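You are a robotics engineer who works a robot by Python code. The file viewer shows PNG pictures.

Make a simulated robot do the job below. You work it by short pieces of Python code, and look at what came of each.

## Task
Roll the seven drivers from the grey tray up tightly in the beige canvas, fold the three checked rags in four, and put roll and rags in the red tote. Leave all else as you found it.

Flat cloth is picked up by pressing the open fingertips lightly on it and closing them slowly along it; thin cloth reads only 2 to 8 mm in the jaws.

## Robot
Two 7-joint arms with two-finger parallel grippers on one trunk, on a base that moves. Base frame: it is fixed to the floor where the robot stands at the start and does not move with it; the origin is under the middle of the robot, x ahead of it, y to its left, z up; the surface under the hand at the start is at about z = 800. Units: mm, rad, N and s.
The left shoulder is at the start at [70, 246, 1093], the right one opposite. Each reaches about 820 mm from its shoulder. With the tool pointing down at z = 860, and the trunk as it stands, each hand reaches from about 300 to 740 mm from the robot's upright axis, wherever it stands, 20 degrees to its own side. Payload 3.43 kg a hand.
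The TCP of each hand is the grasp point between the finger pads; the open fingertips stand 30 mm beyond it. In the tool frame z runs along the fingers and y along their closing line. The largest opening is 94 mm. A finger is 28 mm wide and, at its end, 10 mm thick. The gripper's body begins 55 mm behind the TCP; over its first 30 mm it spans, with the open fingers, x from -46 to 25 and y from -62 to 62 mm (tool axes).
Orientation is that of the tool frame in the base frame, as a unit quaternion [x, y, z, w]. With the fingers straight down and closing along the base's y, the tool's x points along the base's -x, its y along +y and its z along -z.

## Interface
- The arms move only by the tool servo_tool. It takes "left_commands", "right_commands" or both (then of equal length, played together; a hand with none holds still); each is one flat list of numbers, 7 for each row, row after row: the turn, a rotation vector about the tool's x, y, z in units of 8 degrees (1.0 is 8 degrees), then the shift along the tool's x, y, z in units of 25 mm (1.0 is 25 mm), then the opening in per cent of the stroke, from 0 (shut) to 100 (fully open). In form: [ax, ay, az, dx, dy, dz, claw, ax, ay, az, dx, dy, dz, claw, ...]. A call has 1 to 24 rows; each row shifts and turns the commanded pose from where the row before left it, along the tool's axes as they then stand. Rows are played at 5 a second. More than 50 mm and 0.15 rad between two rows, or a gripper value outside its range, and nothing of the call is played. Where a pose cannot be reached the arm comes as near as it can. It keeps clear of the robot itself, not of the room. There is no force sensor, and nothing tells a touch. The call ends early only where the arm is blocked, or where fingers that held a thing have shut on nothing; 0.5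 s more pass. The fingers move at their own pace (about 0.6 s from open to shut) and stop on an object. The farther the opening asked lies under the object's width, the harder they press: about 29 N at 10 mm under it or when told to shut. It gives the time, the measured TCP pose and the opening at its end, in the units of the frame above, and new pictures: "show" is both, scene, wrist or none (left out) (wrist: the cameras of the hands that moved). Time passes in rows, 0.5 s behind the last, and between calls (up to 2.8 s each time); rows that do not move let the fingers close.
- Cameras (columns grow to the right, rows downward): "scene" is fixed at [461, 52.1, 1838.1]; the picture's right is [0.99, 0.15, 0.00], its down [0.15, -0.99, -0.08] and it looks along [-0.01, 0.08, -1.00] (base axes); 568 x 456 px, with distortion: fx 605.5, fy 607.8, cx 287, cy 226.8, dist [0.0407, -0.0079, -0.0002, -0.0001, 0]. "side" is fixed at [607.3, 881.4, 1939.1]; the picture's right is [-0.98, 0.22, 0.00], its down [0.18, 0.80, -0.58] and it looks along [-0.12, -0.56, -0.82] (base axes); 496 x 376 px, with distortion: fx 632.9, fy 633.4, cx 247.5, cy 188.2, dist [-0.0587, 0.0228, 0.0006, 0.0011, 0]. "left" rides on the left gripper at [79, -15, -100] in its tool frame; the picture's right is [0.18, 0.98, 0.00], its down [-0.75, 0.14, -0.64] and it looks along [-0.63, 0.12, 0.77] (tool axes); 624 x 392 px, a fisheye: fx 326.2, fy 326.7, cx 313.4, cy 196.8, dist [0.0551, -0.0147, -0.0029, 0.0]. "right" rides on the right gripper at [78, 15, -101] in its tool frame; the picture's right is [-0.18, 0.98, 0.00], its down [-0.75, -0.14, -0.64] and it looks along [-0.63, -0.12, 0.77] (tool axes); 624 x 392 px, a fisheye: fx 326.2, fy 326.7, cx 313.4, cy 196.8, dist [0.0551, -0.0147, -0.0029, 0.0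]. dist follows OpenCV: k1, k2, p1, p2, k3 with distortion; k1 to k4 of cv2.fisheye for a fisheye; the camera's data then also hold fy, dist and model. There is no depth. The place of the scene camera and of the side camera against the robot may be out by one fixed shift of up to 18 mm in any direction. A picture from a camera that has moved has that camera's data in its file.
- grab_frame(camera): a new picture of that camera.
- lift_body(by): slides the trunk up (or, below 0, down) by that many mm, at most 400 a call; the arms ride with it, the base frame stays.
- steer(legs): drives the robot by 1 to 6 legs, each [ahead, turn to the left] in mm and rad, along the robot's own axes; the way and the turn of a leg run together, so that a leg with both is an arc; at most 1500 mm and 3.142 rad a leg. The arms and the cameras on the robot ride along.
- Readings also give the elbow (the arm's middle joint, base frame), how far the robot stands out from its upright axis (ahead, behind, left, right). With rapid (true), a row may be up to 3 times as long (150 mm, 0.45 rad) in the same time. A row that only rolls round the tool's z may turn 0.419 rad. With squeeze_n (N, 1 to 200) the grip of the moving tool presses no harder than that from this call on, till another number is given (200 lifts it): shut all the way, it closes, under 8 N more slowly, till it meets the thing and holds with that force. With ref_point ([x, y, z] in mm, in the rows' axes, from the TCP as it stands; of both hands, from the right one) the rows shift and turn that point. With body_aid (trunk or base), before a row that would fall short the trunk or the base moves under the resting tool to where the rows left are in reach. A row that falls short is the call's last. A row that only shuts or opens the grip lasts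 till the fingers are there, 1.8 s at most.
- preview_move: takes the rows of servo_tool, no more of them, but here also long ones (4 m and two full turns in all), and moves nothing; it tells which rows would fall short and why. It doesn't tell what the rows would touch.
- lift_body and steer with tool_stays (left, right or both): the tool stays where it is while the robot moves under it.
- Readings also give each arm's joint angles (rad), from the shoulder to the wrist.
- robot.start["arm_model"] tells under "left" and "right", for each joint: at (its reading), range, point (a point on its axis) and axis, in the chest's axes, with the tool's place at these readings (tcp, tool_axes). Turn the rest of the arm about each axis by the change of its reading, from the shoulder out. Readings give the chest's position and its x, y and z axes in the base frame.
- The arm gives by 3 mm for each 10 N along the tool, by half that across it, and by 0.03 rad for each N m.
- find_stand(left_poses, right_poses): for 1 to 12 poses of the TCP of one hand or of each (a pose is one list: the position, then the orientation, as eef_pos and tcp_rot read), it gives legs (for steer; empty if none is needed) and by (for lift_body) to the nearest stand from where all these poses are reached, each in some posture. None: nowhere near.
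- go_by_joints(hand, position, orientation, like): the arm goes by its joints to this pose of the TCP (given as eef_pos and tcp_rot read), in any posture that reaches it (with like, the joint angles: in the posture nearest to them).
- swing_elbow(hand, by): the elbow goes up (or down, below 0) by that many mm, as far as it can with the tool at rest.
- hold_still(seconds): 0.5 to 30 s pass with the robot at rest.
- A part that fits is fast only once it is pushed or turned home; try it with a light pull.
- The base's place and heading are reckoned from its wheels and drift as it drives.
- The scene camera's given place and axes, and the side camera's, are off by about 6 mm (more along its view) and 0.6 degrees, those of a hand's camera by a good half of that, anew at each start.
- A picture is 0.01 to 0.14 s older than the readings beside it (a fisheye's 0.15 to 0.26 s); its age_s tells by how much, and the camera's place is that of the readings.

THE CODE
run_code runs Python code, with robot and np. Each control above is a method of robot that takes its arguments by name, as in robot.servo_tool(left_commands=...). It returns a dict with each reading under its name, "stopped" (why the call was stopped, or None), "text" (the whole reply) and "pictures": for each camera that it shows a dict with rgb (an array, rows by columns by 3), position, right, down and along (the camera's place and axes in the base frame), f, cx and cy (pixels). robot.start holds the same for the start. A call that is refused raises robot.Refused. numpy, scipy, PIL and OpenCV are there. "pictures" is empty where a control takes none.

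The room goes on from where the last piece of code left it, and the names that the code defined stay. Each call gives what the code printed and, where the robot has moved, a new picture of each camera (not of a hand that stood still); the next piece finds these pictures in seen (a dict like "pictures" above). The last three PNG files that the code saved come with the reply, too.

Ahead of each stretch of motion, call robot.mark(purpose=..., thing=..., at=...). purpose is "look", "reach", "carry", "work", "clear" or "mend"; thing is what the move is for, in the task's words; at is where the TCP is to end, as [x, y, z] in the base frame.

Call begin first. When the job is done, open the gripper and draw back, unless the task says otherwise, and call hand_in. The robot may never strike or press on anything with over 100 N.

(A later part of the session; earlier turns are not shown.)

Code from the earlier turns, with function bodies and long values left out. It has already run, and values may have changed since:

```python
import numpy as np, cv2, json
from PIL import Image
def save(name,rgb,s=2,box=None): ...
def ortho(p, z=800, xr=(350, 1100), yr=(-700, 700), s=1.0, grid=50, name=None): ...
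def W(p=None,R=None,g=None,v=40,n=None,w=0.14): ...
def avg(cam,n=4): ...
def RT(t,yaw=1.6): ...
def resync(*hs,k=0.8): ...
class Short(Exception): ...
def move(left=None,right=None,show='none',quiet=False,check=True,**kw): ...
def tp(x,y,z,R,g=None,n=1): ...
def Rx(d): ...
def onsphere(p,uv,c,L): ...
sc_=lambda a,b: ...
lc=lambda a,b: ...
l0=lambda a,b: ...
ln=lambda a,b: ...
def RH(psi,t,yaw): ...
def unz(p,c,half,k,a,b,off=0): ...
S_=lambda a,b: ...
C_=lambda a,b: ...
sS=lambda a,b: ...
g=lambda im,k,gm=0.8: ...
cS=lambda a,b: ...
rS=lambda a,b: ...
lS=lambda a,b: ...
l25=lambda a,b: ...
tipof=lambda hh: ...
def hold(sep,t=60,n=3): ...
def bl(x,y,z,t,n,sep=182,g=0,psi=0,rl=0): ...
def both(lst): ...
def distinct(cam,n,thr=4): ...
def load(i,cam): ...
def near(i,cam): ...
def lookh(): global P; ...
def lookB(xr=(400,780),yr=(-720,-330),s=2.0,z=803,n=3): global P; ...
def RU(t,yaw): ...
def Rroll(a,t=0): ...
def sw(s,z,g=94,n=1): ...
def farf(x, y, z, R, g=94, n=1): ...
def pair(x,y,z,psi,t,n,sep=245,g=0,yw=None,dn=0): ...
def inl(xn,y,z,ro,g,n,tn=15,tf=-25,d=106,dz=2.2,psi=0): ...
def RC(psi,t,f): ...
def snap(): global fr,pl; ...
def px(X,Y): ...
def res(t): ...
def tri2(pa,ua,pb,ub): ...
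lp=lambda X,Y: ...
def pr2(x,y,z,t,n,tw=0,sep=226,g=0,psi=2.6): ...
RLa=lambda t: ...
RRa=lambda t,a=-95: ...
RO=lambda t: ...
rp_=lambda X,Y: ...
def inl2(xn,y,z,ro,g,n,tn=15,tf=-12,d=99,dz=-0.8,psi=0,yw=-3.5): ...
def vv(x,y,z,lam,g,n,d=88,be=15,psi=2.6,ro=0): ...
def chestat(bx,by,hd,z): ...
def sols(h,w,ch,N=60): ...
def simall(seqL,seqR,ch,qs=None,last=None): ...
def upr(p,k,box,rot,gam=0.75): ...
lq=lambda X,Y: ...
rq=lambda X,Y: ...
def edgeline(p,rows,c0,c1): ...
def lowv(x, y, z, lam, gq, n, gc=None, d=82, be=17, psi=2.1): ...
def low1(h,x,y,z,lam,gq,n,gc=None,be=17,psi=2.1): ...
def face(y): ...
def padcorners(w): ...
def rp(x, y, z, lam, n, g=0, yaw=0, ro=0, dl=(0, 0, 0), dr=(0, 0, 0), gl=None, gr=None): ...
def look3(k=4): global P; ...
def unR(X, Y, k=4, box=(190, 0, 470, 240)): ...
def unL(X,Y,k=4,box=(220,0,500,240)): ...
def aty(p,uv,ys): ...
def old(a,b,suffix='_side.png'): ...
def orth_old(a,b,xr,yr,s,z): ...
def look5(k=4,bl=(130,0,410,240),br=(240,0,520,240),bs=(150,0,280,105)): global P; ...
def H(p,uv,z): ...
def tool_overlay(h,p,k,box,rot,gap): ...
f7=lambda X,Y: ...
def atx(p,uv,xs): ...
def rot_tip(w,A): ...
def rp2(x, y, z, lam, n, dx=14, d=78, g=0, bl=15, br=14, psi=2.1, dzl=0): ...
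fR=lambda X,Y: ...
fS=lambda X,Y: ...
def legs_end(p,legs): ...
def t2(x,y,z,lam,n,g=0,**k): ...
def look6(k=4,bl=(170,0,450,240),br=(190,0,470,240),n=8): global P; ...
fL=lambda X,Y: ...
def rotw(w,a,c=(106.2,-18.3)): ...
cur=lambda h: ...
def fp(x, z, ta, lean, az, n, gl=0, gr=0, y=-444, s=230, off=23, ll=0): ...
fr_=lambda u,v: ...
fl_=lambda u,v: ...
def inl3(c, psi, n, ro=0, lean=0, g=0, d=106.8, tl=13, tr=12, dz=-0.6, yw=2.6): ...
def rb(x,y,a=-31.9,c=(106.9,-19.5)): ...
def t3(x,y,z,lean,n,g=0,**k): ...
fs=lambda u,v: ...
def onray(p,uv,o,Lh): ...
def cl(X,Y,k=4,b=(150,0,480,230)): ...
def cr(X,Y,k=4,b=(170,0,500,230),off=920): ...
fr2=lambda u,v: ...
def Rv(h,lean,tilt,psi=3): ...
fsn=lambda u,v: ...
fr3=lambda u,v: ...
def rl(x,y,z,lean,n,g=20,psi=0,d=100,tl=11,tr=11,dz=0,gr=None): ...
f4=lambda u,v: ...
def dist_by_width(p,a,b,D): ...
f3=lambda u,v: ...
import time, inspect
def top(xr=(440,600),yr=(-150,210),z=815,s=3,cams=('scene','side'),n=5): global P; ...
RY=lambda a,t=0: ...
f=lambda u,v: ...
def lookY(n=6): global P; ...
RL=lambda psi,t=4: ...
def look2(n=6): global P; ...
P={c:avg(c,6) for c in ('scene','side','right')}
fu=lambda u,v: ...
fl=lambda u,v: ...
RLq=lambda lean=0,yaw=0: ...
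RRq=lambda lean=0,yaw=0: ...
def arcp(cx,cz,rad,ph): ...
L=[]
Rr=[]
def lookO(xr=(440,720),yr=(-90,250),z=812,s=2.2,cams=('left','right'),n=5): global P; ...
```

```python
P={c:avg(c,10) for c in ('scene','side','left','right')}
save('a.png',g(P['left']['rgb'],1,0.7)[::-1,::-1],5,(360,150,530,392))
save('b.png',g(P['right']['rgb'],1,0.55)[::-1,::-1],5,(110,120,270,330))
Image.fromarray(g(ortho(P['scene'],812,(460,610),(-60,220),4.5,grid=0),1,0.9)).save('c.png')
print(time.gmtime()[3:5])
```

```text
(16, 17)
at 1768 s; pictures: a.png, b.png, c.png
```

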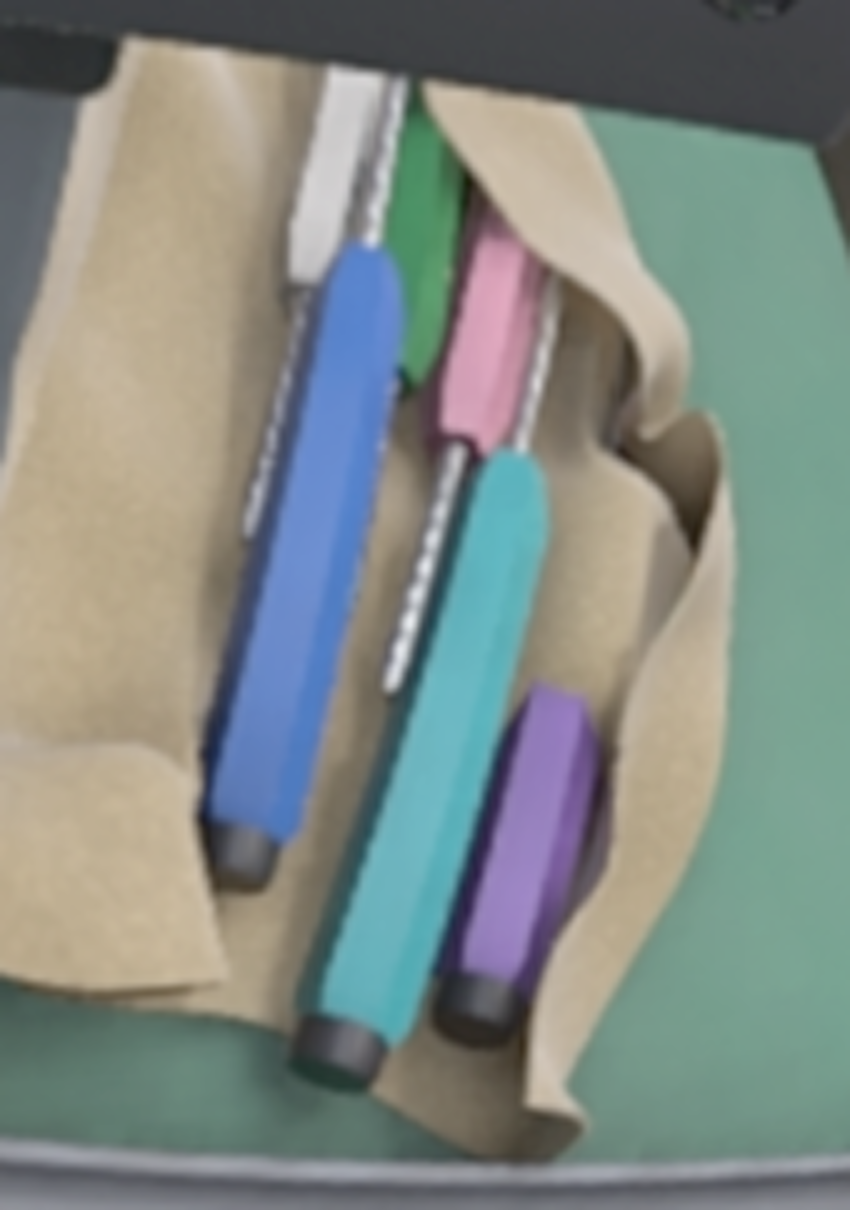

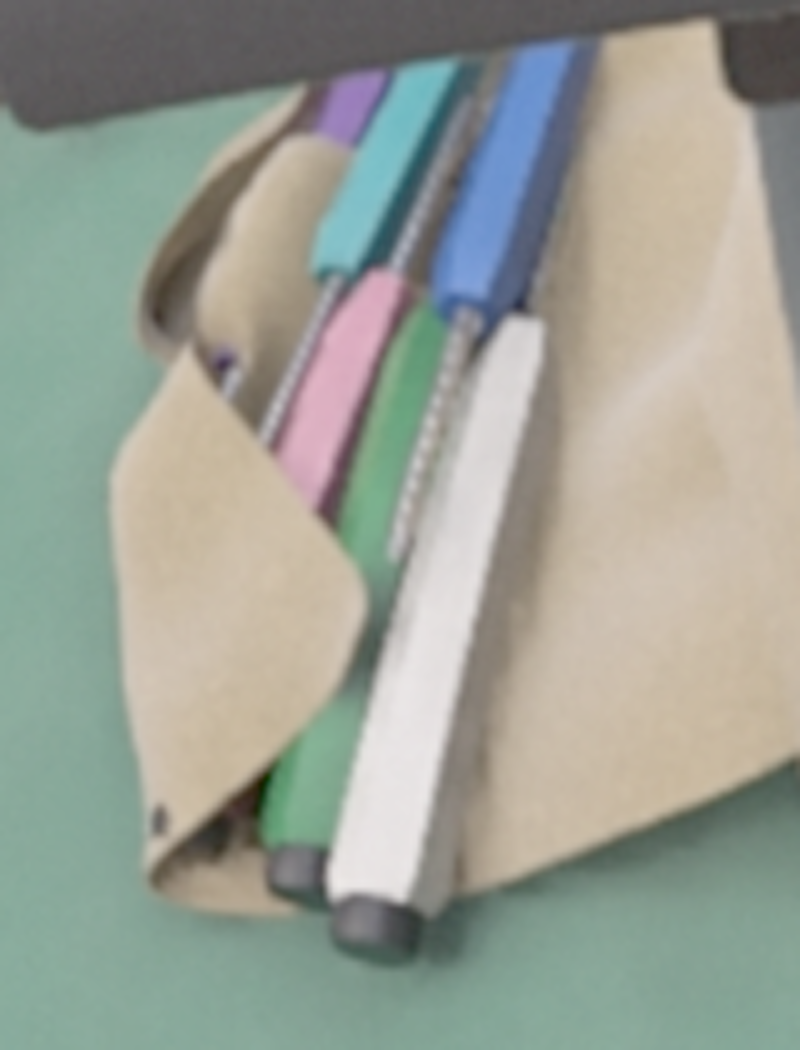

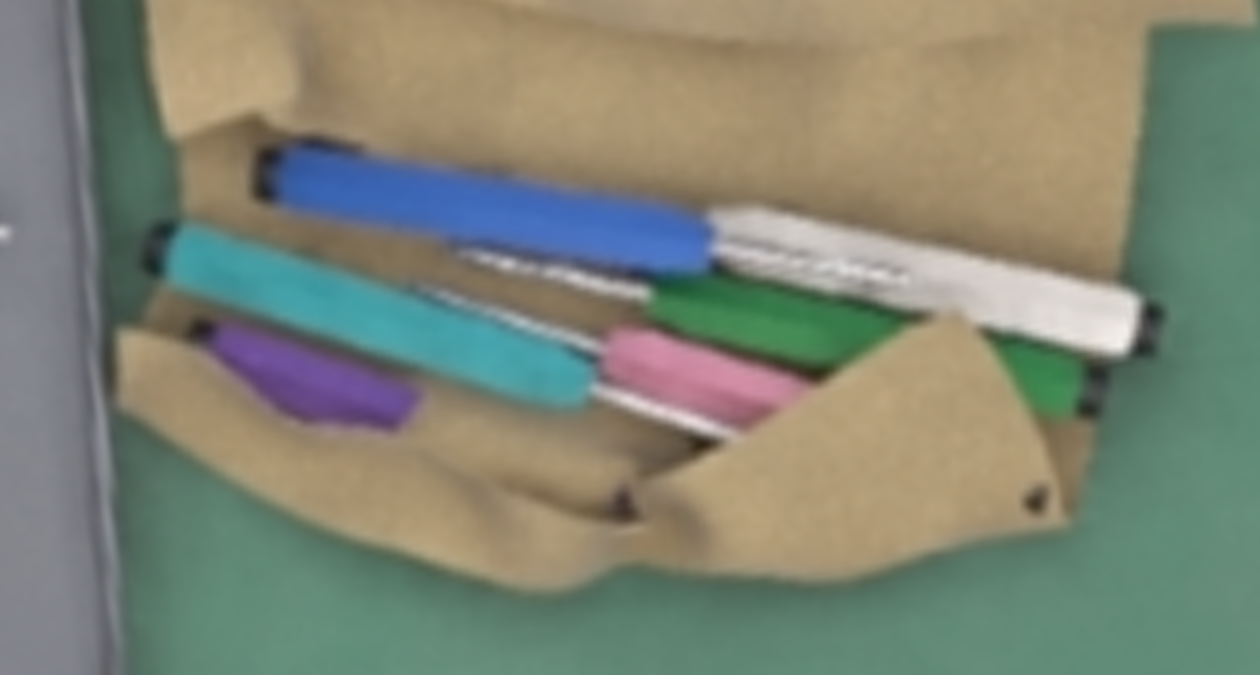

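```python
L=[tp(668,166,840,RT(-8,0),0,3),tp(676,163,824,RT(-2,0),0,3),tp(699,135,820,RT(4,0),0,7),tp(698,134,808,RT(10,0),0,3)]
Rr=[tp(651,-36,838,RU(-8,0),0,3),tp(658,-39,822,RU(-2,0),0,3),tp(683,-67,819,RU(4,0),0,7),tp(682,-68,808,RU(10,0),0,3)]
robot.mark(purpose='mend',thing='beige canvas, outer flap',at=[693,134,838])
try:
    move(left=L,right=Rr)
except Short as e: print(e)
lookO(xr=(440,760),yr=(-120,240),s=2.1,cams=('scene','left'))
```

```text
rows 16 t 1773.1
left pos [692.7 135.2 839.5] err [-0.1  1.2  2. ] angerr 0.004 gap 1.8 q [2.086, 0.36, 0.887, 1.491, -0.801, -1.246, -0.403] elbow [414.0, 335.0, 1138.0]
right pos [676.9 -68.  836.9] err [ 0.1  0.  -0.6] angerr 0.004 gap 1.9 q [1.508, 0.553, 1.669, 1.63, 0.749, 1.911, 2.108] elbow [484.0, -362.0, 1003.0]
at 1773 s; pictures: scene, right, left, side, a.png
```

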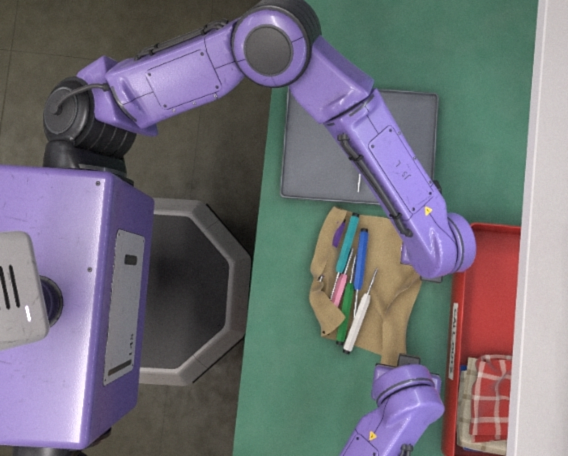

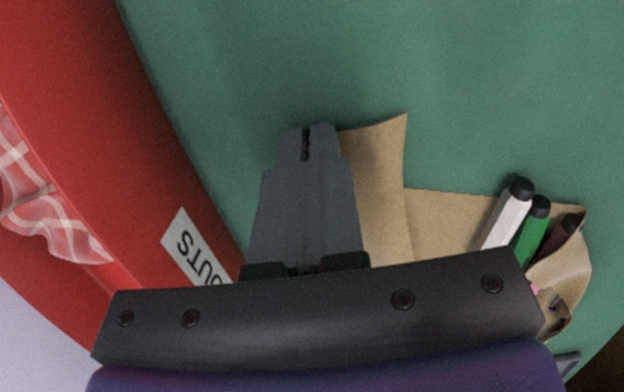

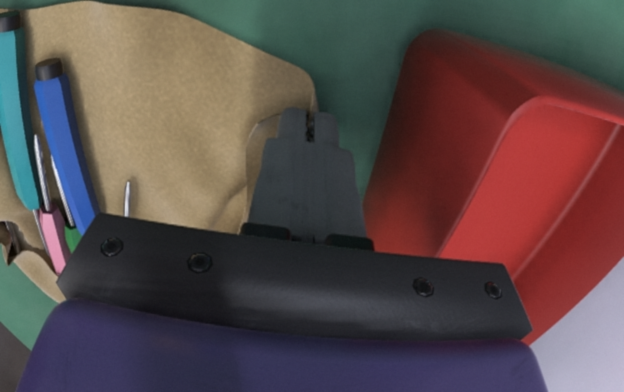

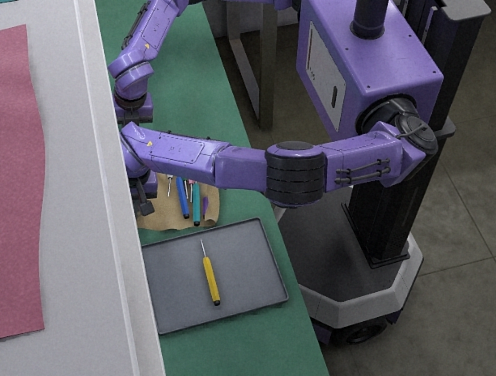

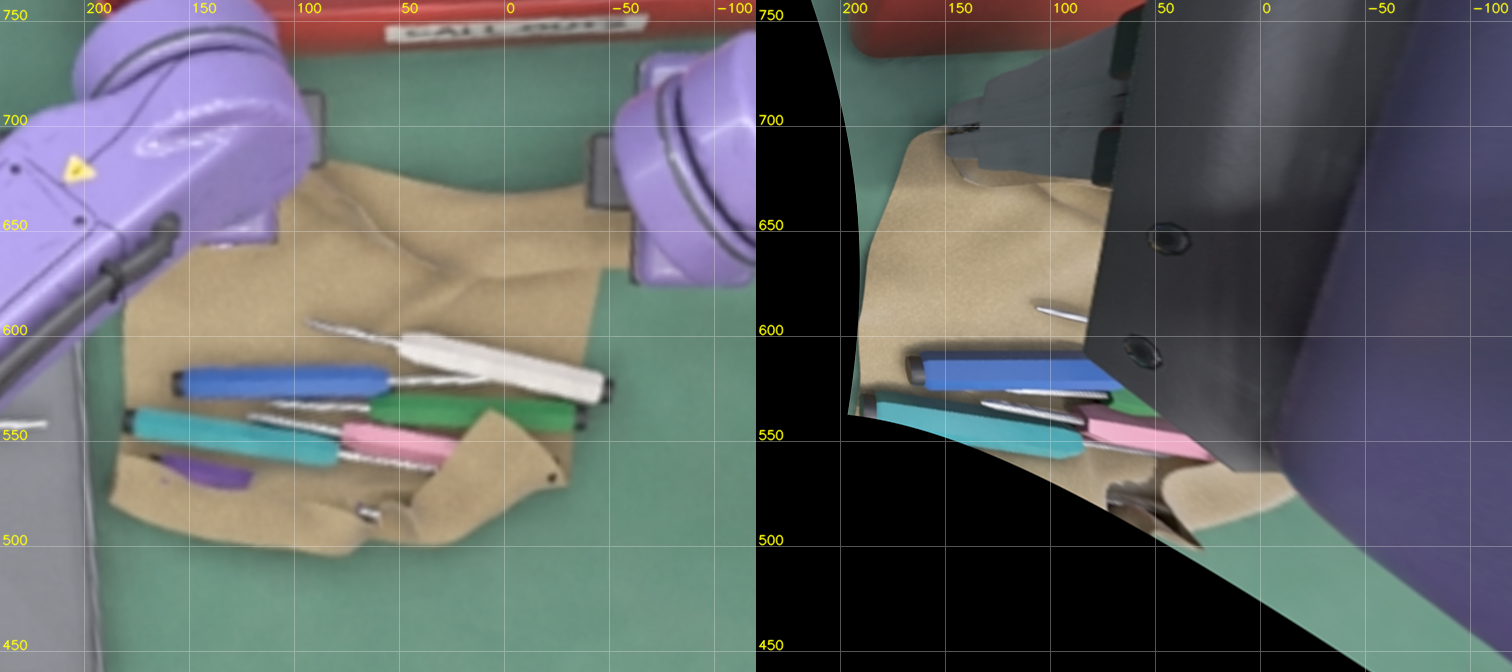

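```python
L=[tp(698,134,808,RT(10,0),16,2),tp(698,134,809,RT(10,0),28,1),tp(696,136,835,RT(8,0),32,3),tp(630,155,862,RT(2,0),40,4),tp(566,166,846,RT(0,-6),40,4)]
Rr=[tp(682,-68,808,RU(10,0),16,2),tp(682,-68,809,RU(10,0),28,1),tp(680,-66,835,RU(8,0),32,3),tp(630,-25,862,RU(2,0),40,4),tp(586,2,846,RU(0,-6),40,4)]
robot.mark(purpose='mend',thing='beige canvas, inner flap',at=[566,166,876])
try:
    move(left=L,right=Rr)
except Short as e: print(e)
resync('left','right',k=1)
look2()
Image.fromarray(g(ortho(P['scene'],806,(440,760),(-130,240),2.6,grid=50),1,0.9)).save('a.png')
```

```text
rows 14 t 1776.9
left pos [566.2 167.6 876.6] err [0.2 1.6 0.6] angerr 0.002 gap 40.3 q [2.309, 0.641, 0.873, 1.939, -0.668, -1.431, -0.353] elbow [350.0, 404.0, 1171.0]
right pos [586.8   2.2 875.4] err [ 0.8  0.2 -0.6] angerr 0.003 gap 41.0 q [1.552, 0.394, 1.717, 1.696, 0.841, 2.122, 2.335] elbow [497.0, -318.0, 1019.0]
at 1777 s; pictures: scene, right, left, side, c.png, a.png
```

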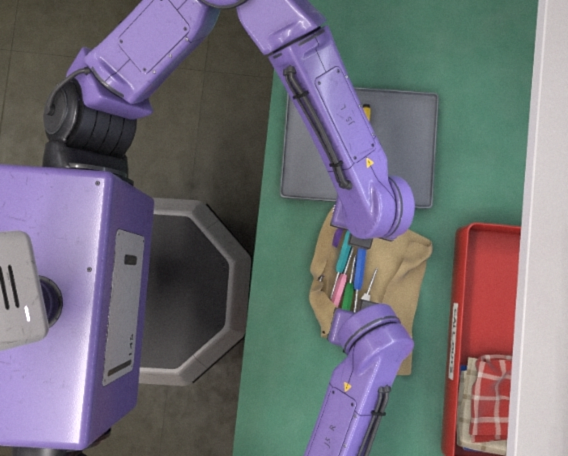

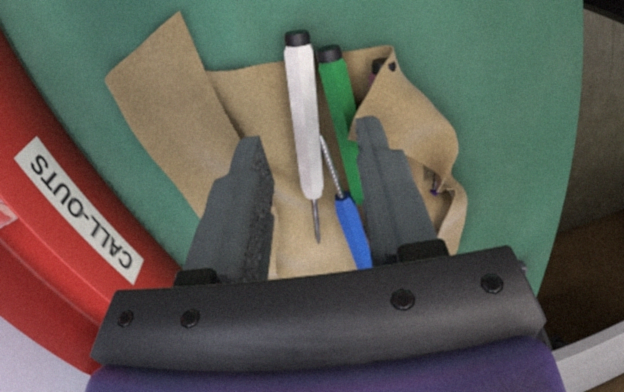

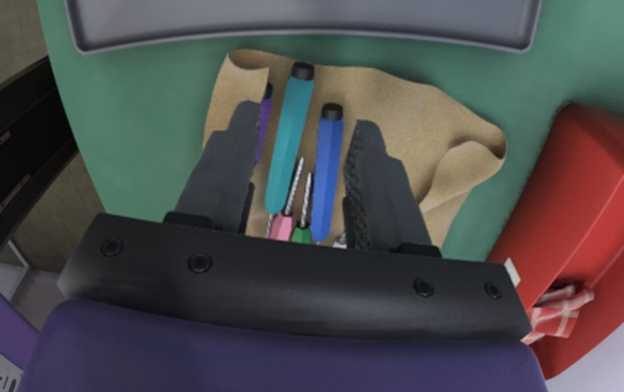

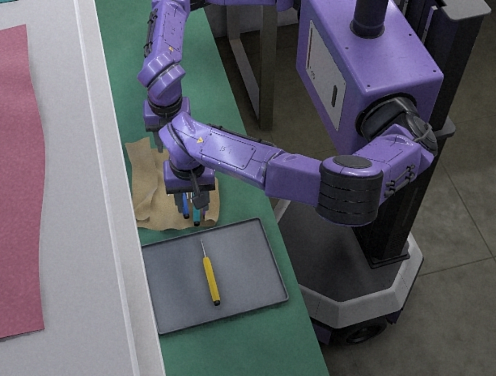

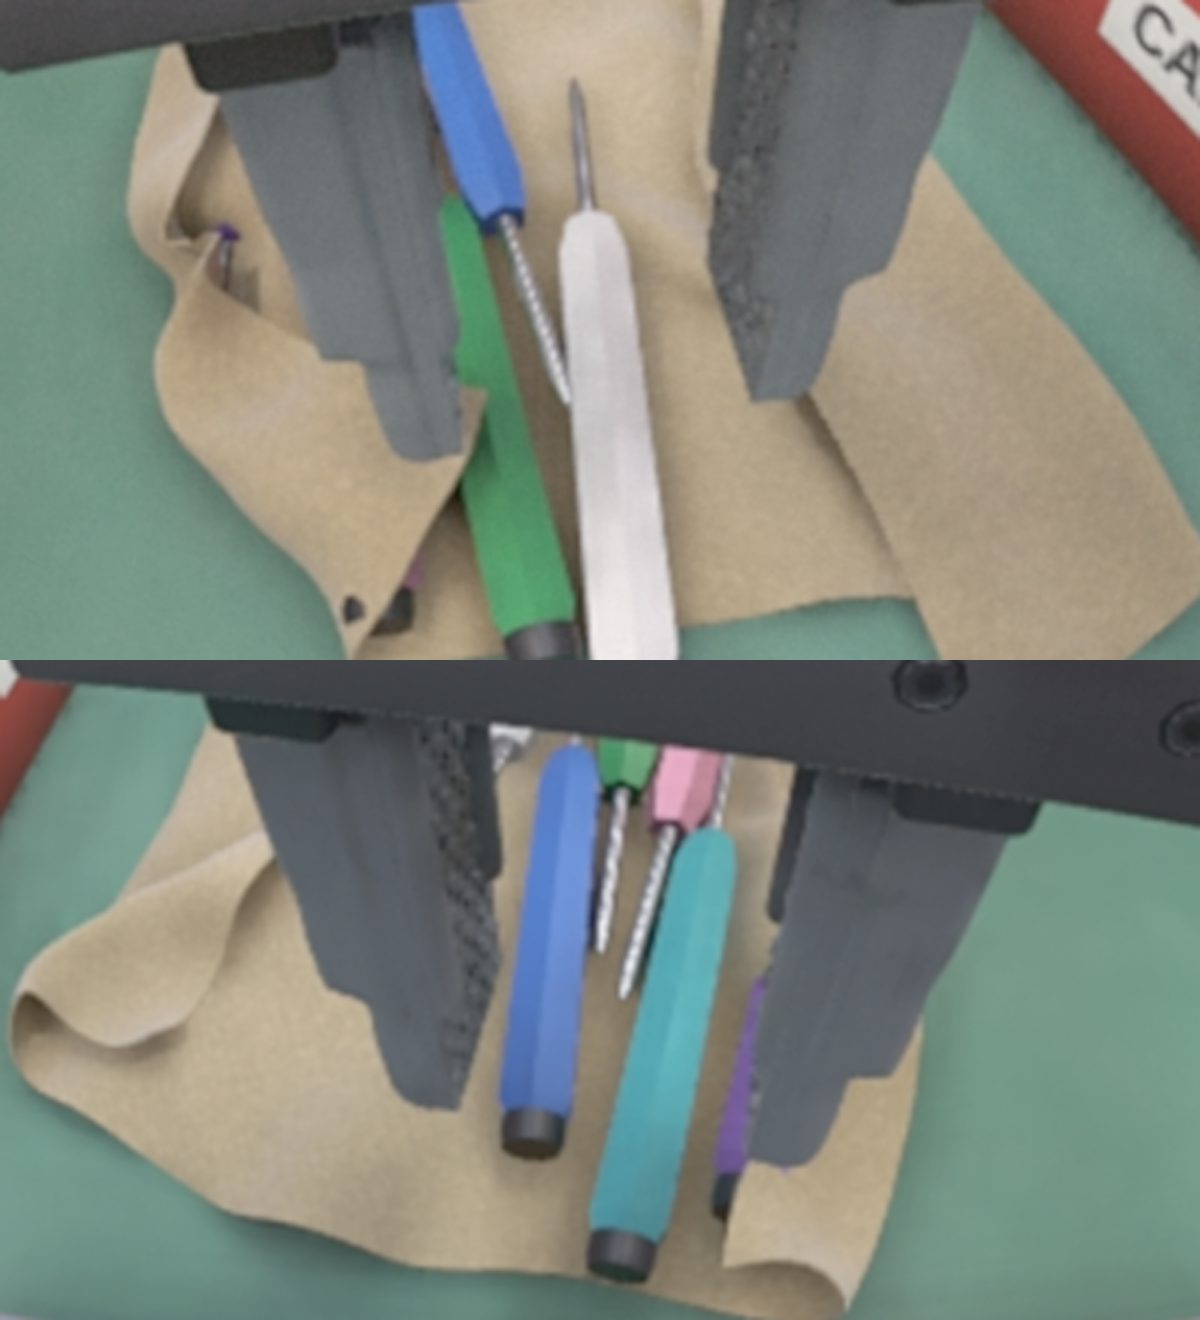

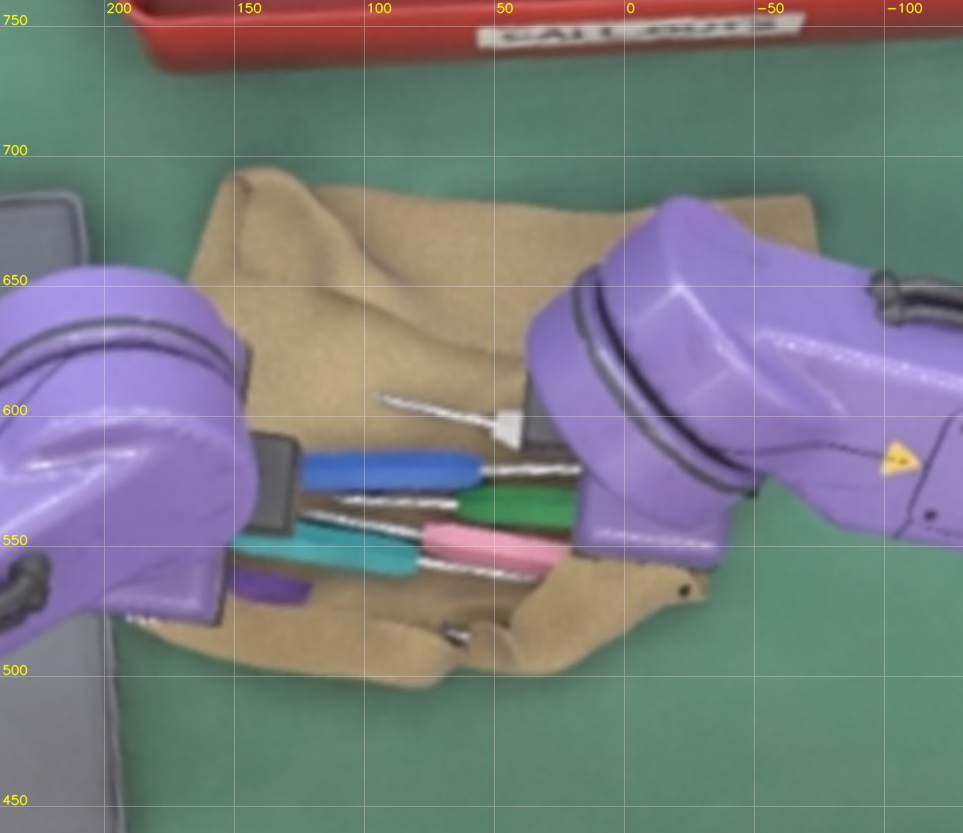

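```python
Rl_,Rr_=RT(0,-8),RU(0,-8)
L=[tp(563,170,830,Rl_,4,3),tp(561,170,820.5,Rl_,4,2),tp(528,172,820,Rl_,4,5),tp(513,173,810,Rl_,4,3),tp(502,174,803,Rl_,4,3),tp(474,176,802.3,Rl_,4,5),tp(466,176,812,Rl_,4,2),tp(490,172,850,Rl_,40,4)]
Rr=[tp(583,4,830,Rr_,4,3),tp(580,4,820.5,Rr_,4,2),tp(524,2,819.5,Rr_,4,5),tp(508,1,810,Rr_,4,3),tp(496,0,803,Rr_,4,3),tp(452,2,802.3,Rr_,4,5),tp(442,2,812,Rr_,4,2),tp(480,10,850,Rr_,40,4)]
robot.mark(purpose='mend',thing='beige canvas, inner flap',at=[474,176,832])
try:
    move(left=L,right=Rr)
except Short as e: print(e)
look2()
Image.fromarray(np.vstack([g(ortho(P[c],806,(410,640),(-100,240),2.8,grid=50),1,0.9) for c in ('left','right')])).save('a.png')
```

```text
rows 27 t 1783.9
left pos [489.5 172.3 881. ] err [-0.5  0.3  1. ] angerr 0.004 gap 39.8 q [2.466, 0.778, 0.822, 2.236, -0.696, -1.417, -0.26] elbow [307.0, 433.0, 1180.0]
right pos [479.   10.  880.9] err [-1.   0.   0.9] angerr 0.006 gap 39.8 q [1.491, 0.394, 1.791, 2.028, 0.803, 2.218, 2.635] elbow [497.0, -318.0, 1004.0]
at 1784 s; pictures: scene, right, left, side, c.png, a.png
```

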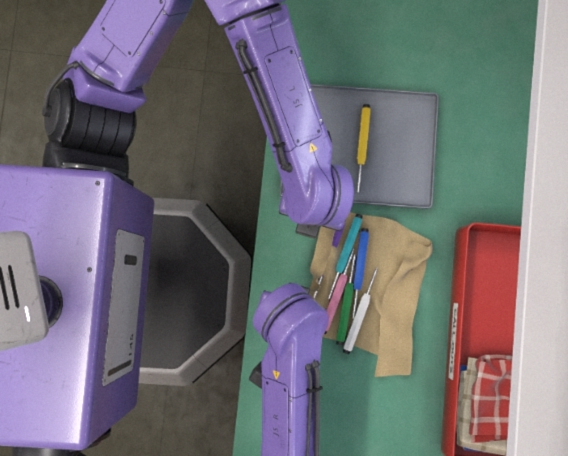

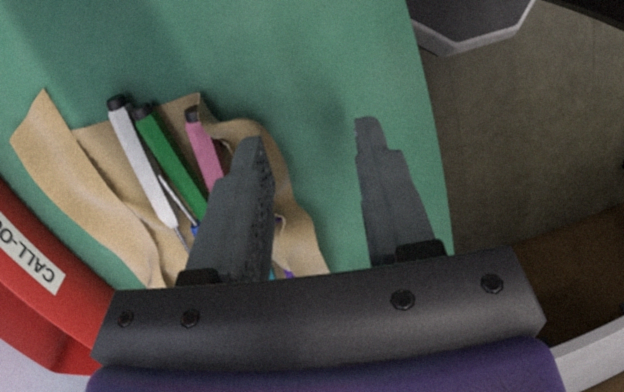

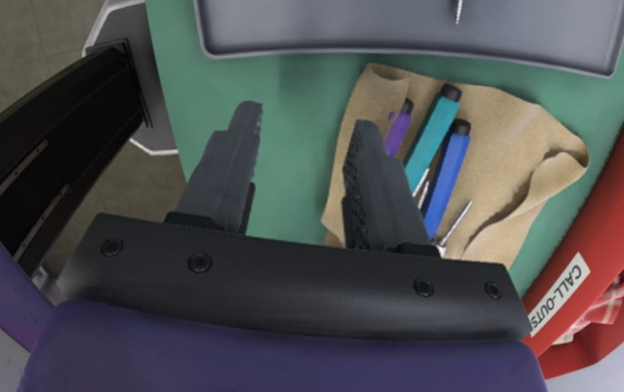

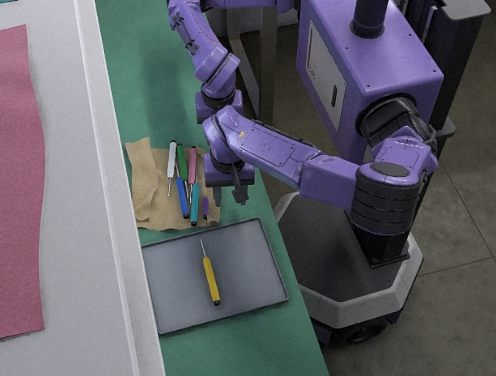

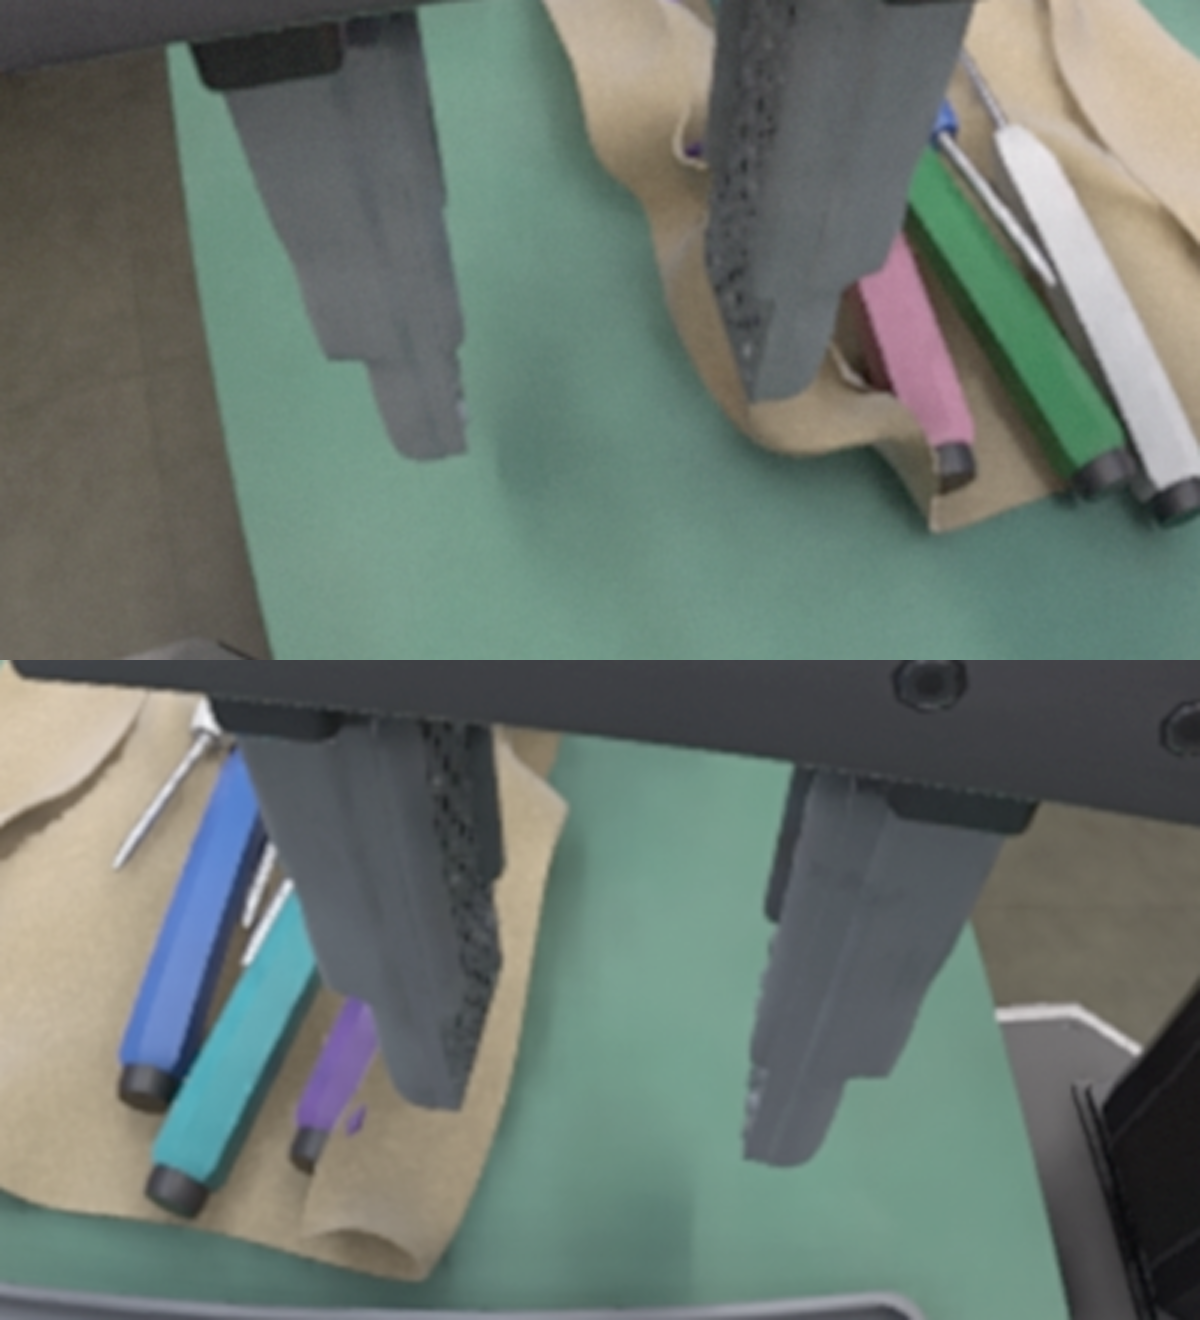

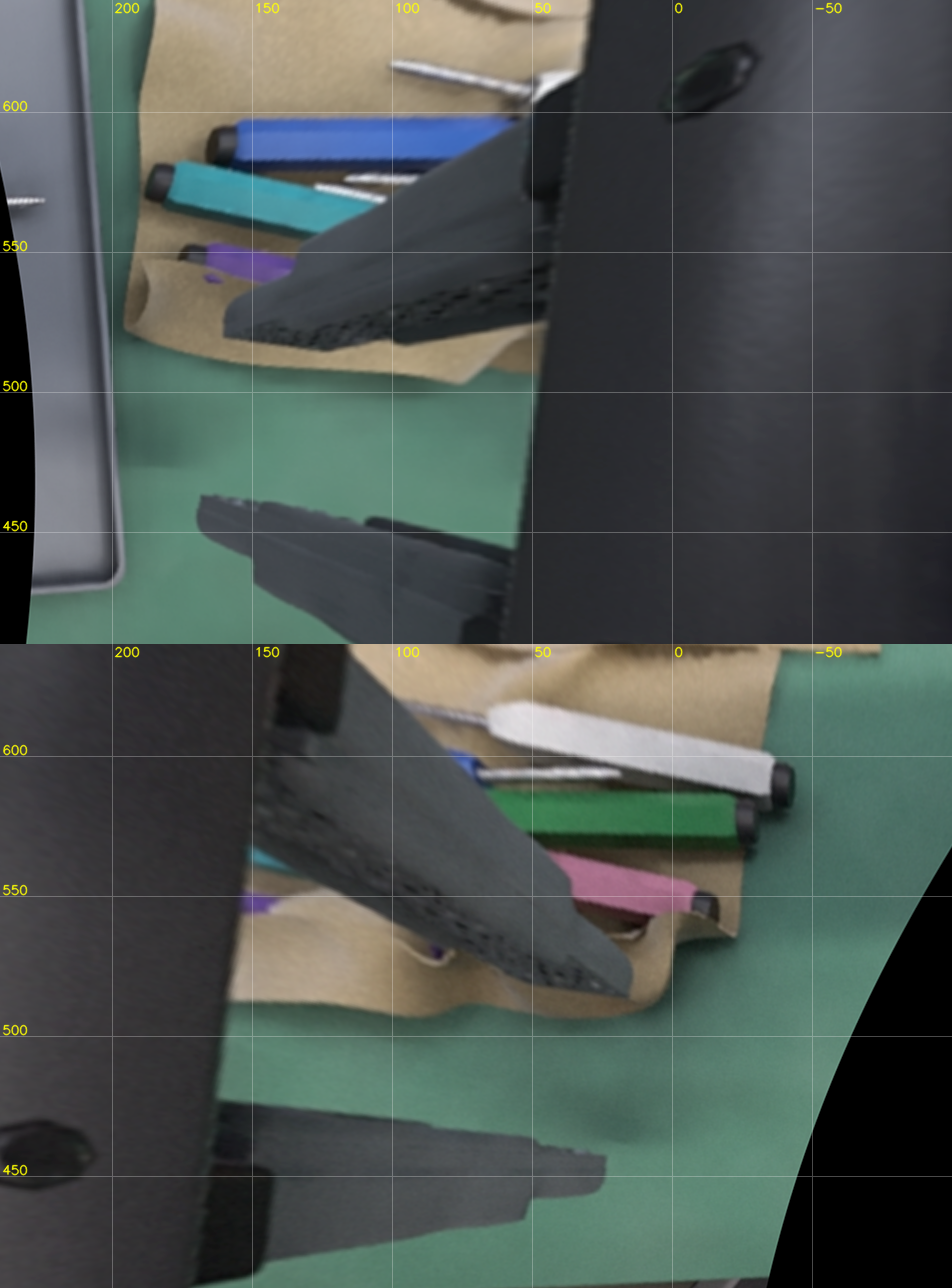

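```python
resync('left','right',k=1)
L=[tp(519,168,832,Rl_,3,4),tp(523,168,812,Rl_,3,3),tp(522,168,802.2,Rl_,3,3),tp(500,170,801.8,Rl_,3,5),tp(478,172,801.2,Rl_,3,5),tp(472,172,810,Rl_,3,2),tp(500,170,850,Rl_,60,4)]
Rr=[tp(517,18,834,Rr_,3,4),tp(522,18,813,Rr_,3,3),tp(521,18,802.5,Rr_,3,3),tp(490,20,801.8,Rr_,3,5),tp(458,22,801.2,Rr_,3,5),tp(450,22,810,Rr_,3,2),tp(490,15,850,Rr_,60,4)]
try:
    move(left=L,right=Rr)
except Short as e: print(e)
look2()
Image.fromarray(np.vstack([g(ortho(P[c],806,(410,640),(-100,240),2.8,grid=50),1,0.9) for c in ('left','right')])).save('a.png')
```

```text
rows 26 t 1791.2
left pos [499.9 170.1 879.3] err [-0.1  0.1 -0.7] angerr 0.004 gap 59.7 q [2.428, 0.756, 0.843, 2.194, -0.7, -1.426, -0.262] elbow [316.0, 429.0, 1178.0]
right pos [490.2  15.  880.3] err [0.2 0.  0.3] angerr 0.005 gap 59.8 q [1.492, 0.384, 1.785, 1.988, 0.798, 2.204, 2.618] elbow [497.0, -315.0, 1004.0]
at 1791 s; pictures: scene, right, left, side, c.png, a.png
```

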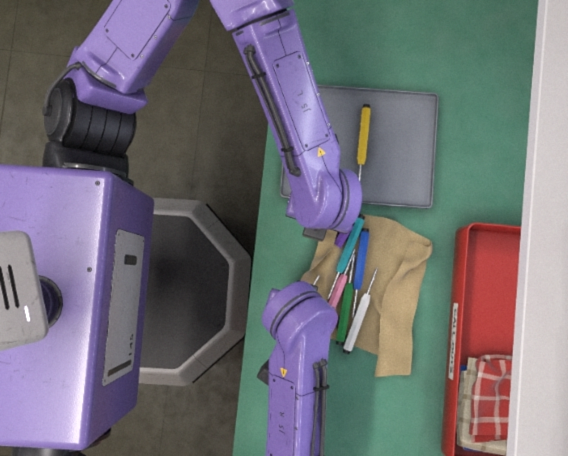

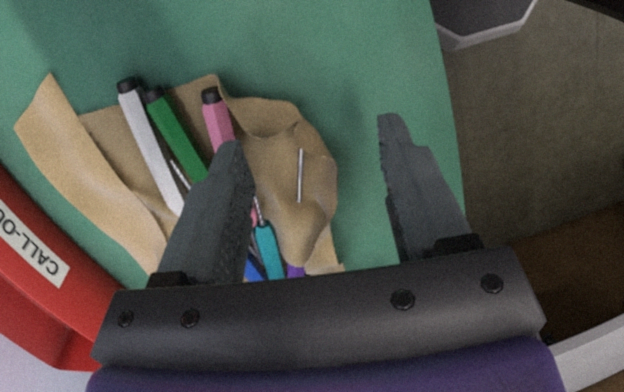

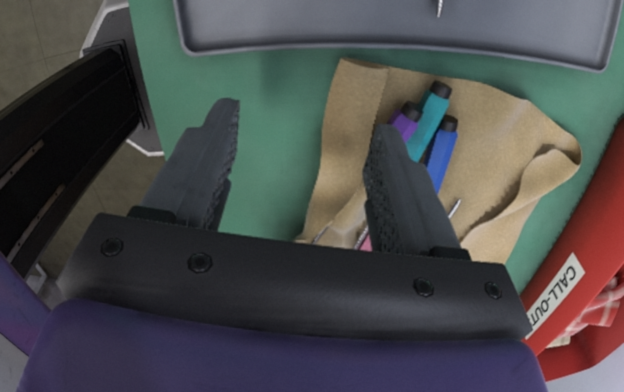

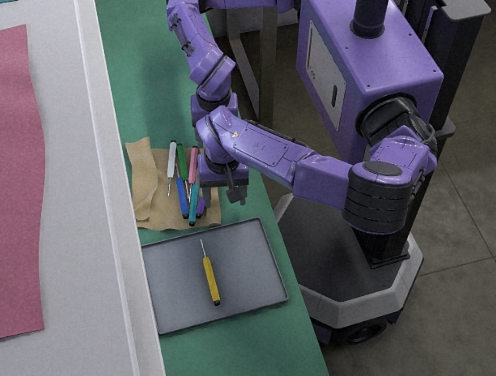

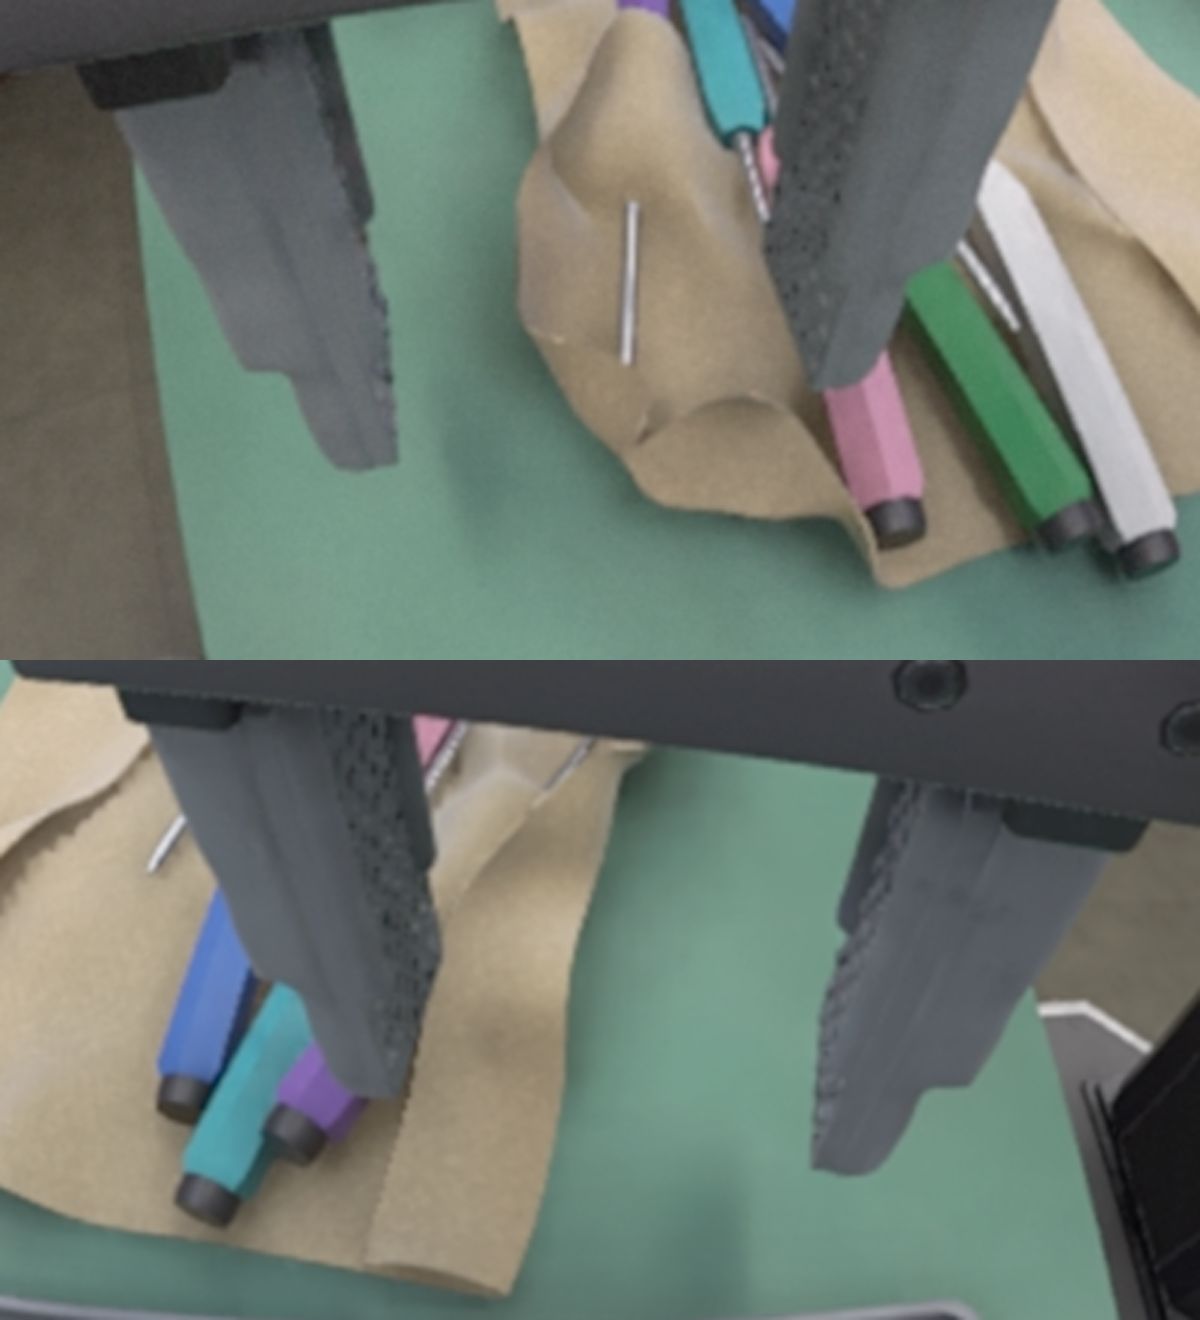

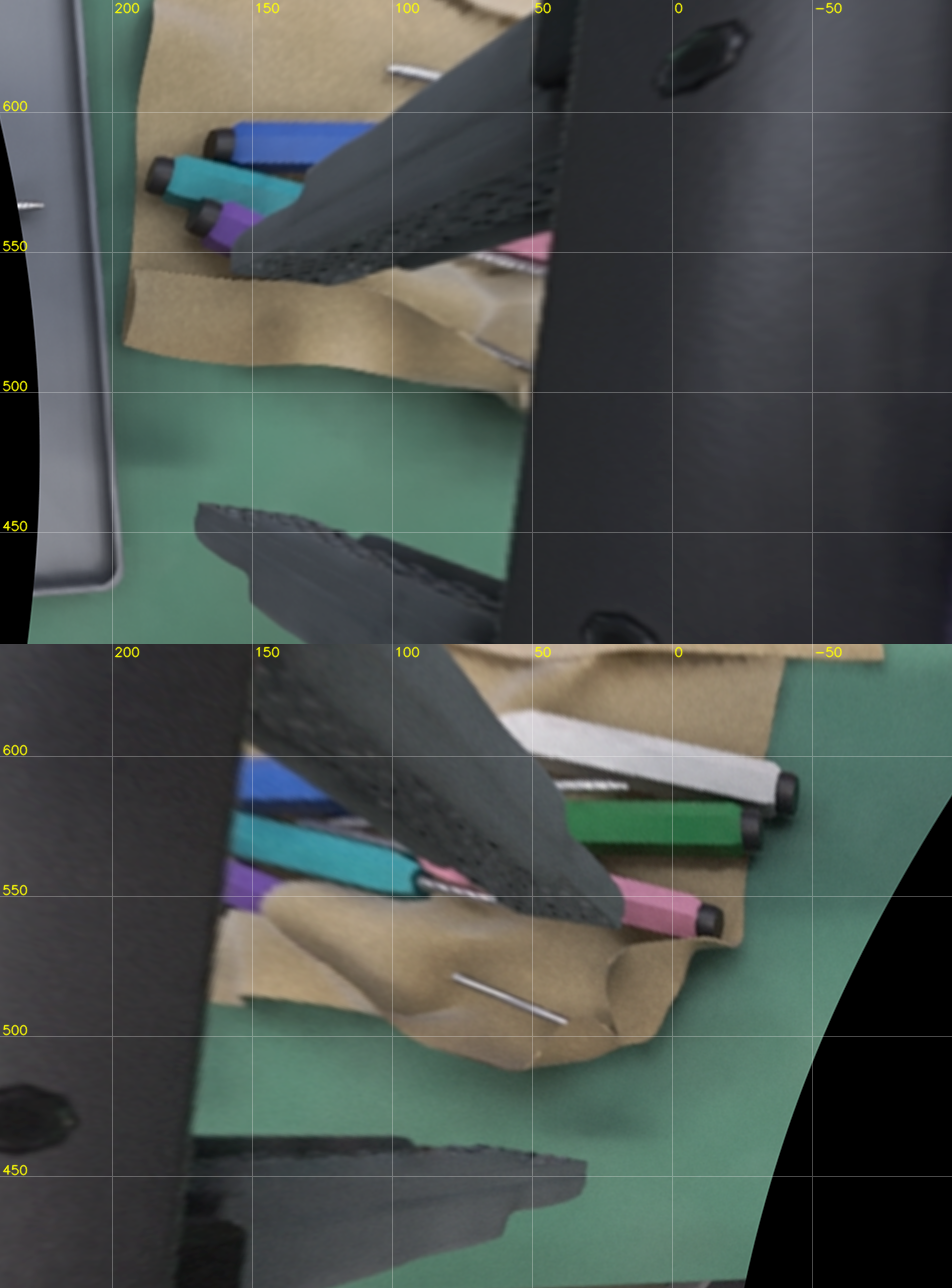

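```python
pl,pr,S,D=P['left'],P['right'],P['scene'],P['side']
save('b.png',D['rgb'],10,(165,170,235,235))
save('c.png',S['rgb'],10,(310,205,380,275))
print(dist_by_width(pl,fl(268,1128),fl(322,1146),12),dist_by_width(pl,fl(176,1192),fl(234,1208),12))
for z in (809,813,817,821): print(z,'cap',H(pl,fl(294,1138),z),'teal',H(pl,fl(204,1202),z),'hole',H(pr,fu(645,8),z),'root',H(pr,fu(632,200),z),'tip',H(pr,fu(626,362),z))
print(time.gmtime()[3:5])
```

```text
[565.6 163.4 795.4] [579.1 182.1 802.5]
809 cap [561.0, 169.0, 809.0] teal [576.0, 185.0, 809.0] hole [550.0, 142.0, 809.0] root [521.0, 76.0, 809.0] tip [504.0, 36.0, 809.0]
813 cap [560.0, 171.0, 813.0] teal [575.0, 186.0, 813.0] hole [548.0, 137.0, 813.0] root [519.0, 73.0, 813.0] tip [503.0, 34.0, 813.0]
817 cap [558.0, 173.0, 817.0] teal [573.0, 187.0, 817.0] hole [546.0, 132.0, 817.0] root [518.0, 70.0, 817.0] tip [502.0, 32.0, 817.0]
821 cap [557.0, 175.0, 821.0] teal [571.0, 189.0, 821.0] hole [543.0, 127.0, 821.0] root [517.0, 67.0, 821.0] tip [501.0, 29.0, 821.0]
(16, 25)
at 1791 s; pictures: b.png, c.png
```

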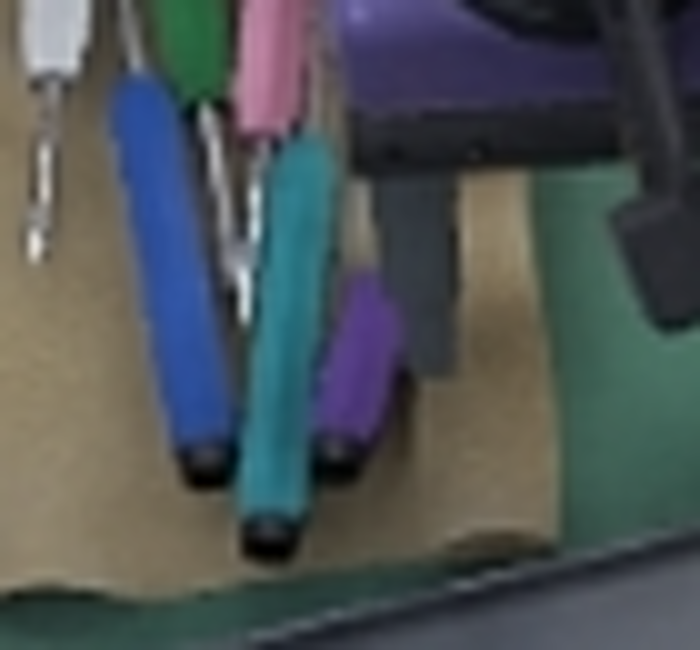

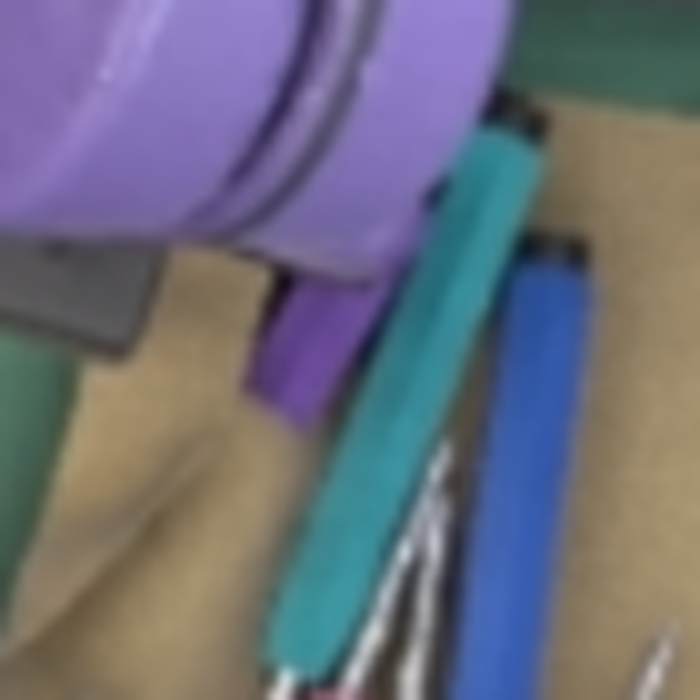

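```python
Ra=RT(0,-12);Rb=RT(0,-23);Rpin=RU(0,-12)
robot.mark(purpose='mend',thing='purple driver threaded through the canvas',at=[553,153,834])
L=[tp(548,186,836,Ra,2,4),tp(556,189,818,Ra,2,3),tp(556.5,189,805,Ra,2,2),tp(577,186,805,Ra,2,5),tp(575,186,826,Ra,10,2),tp(553,154,830,Rb,26,4)]
Rr=[tp(515,20,838,Rpin,3,4),tp(520,20,822,Rpin,3,3),tp(520,20,810,Rpin,3,2),tp(520,20,800.5,Rpin,3,5),W(n=2),W(n=4)]
try:
    move(left=L,right=Rr,squeeze_n=200)
except Short as e: print(e)
look2()
```

```text
STOPPED stopped in row 20 (left hand): the arm was blocked; the commanded pose is now the measured one
t: 1795.7
left_eef_pos: [566.5, 173.9, 859.1]
left_tcp_rot: [0.812, 0.583, 0.022, -0.011]
left_finger_gap: 25.6
left_joint angles: [2.264, 0.646, 0.88, 1.957, -0.761, -1.436, -0.522]
left_elbow: [356.0, 406.0, 1162.0]
right_eef_pos: [514.7, 12.7, 831.7]
right_tcp_rot: [-0.637, 0.771, 0.002, -0.002]
right_finger_gap: 3.4
right_joint angles: [1.405, 0.4, 1.73, 1.927, 0.738, 2.117, 2.63]
right_elbow: [494.0, -319.0, 978.0]
left joints allow a turn about the tool's z of: [3.316, -4.712]
right joints allow a turn about the tool's z of: [1.047, -5.76]
trunk travel left (down, up): [-600.0, 240.0]
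robot x, y, heading: [121.2, -19.3, 0.089]
stands out: [510.0, 270.0, 480.0, 390.0]
chest position: [121.4, -18.9, 1019.5]
chest axes: [[0.9962, 0.0867, 0.0], [-0.0867, 0.9962, 0.0004], [0.0, -0.0004, 1.0]]
stopped in row 20 (left hand): the arm was blocked; the commanded pose is now the measured one
stopped
at 1800 s; pictures: scene, right, left, side, c.png
```

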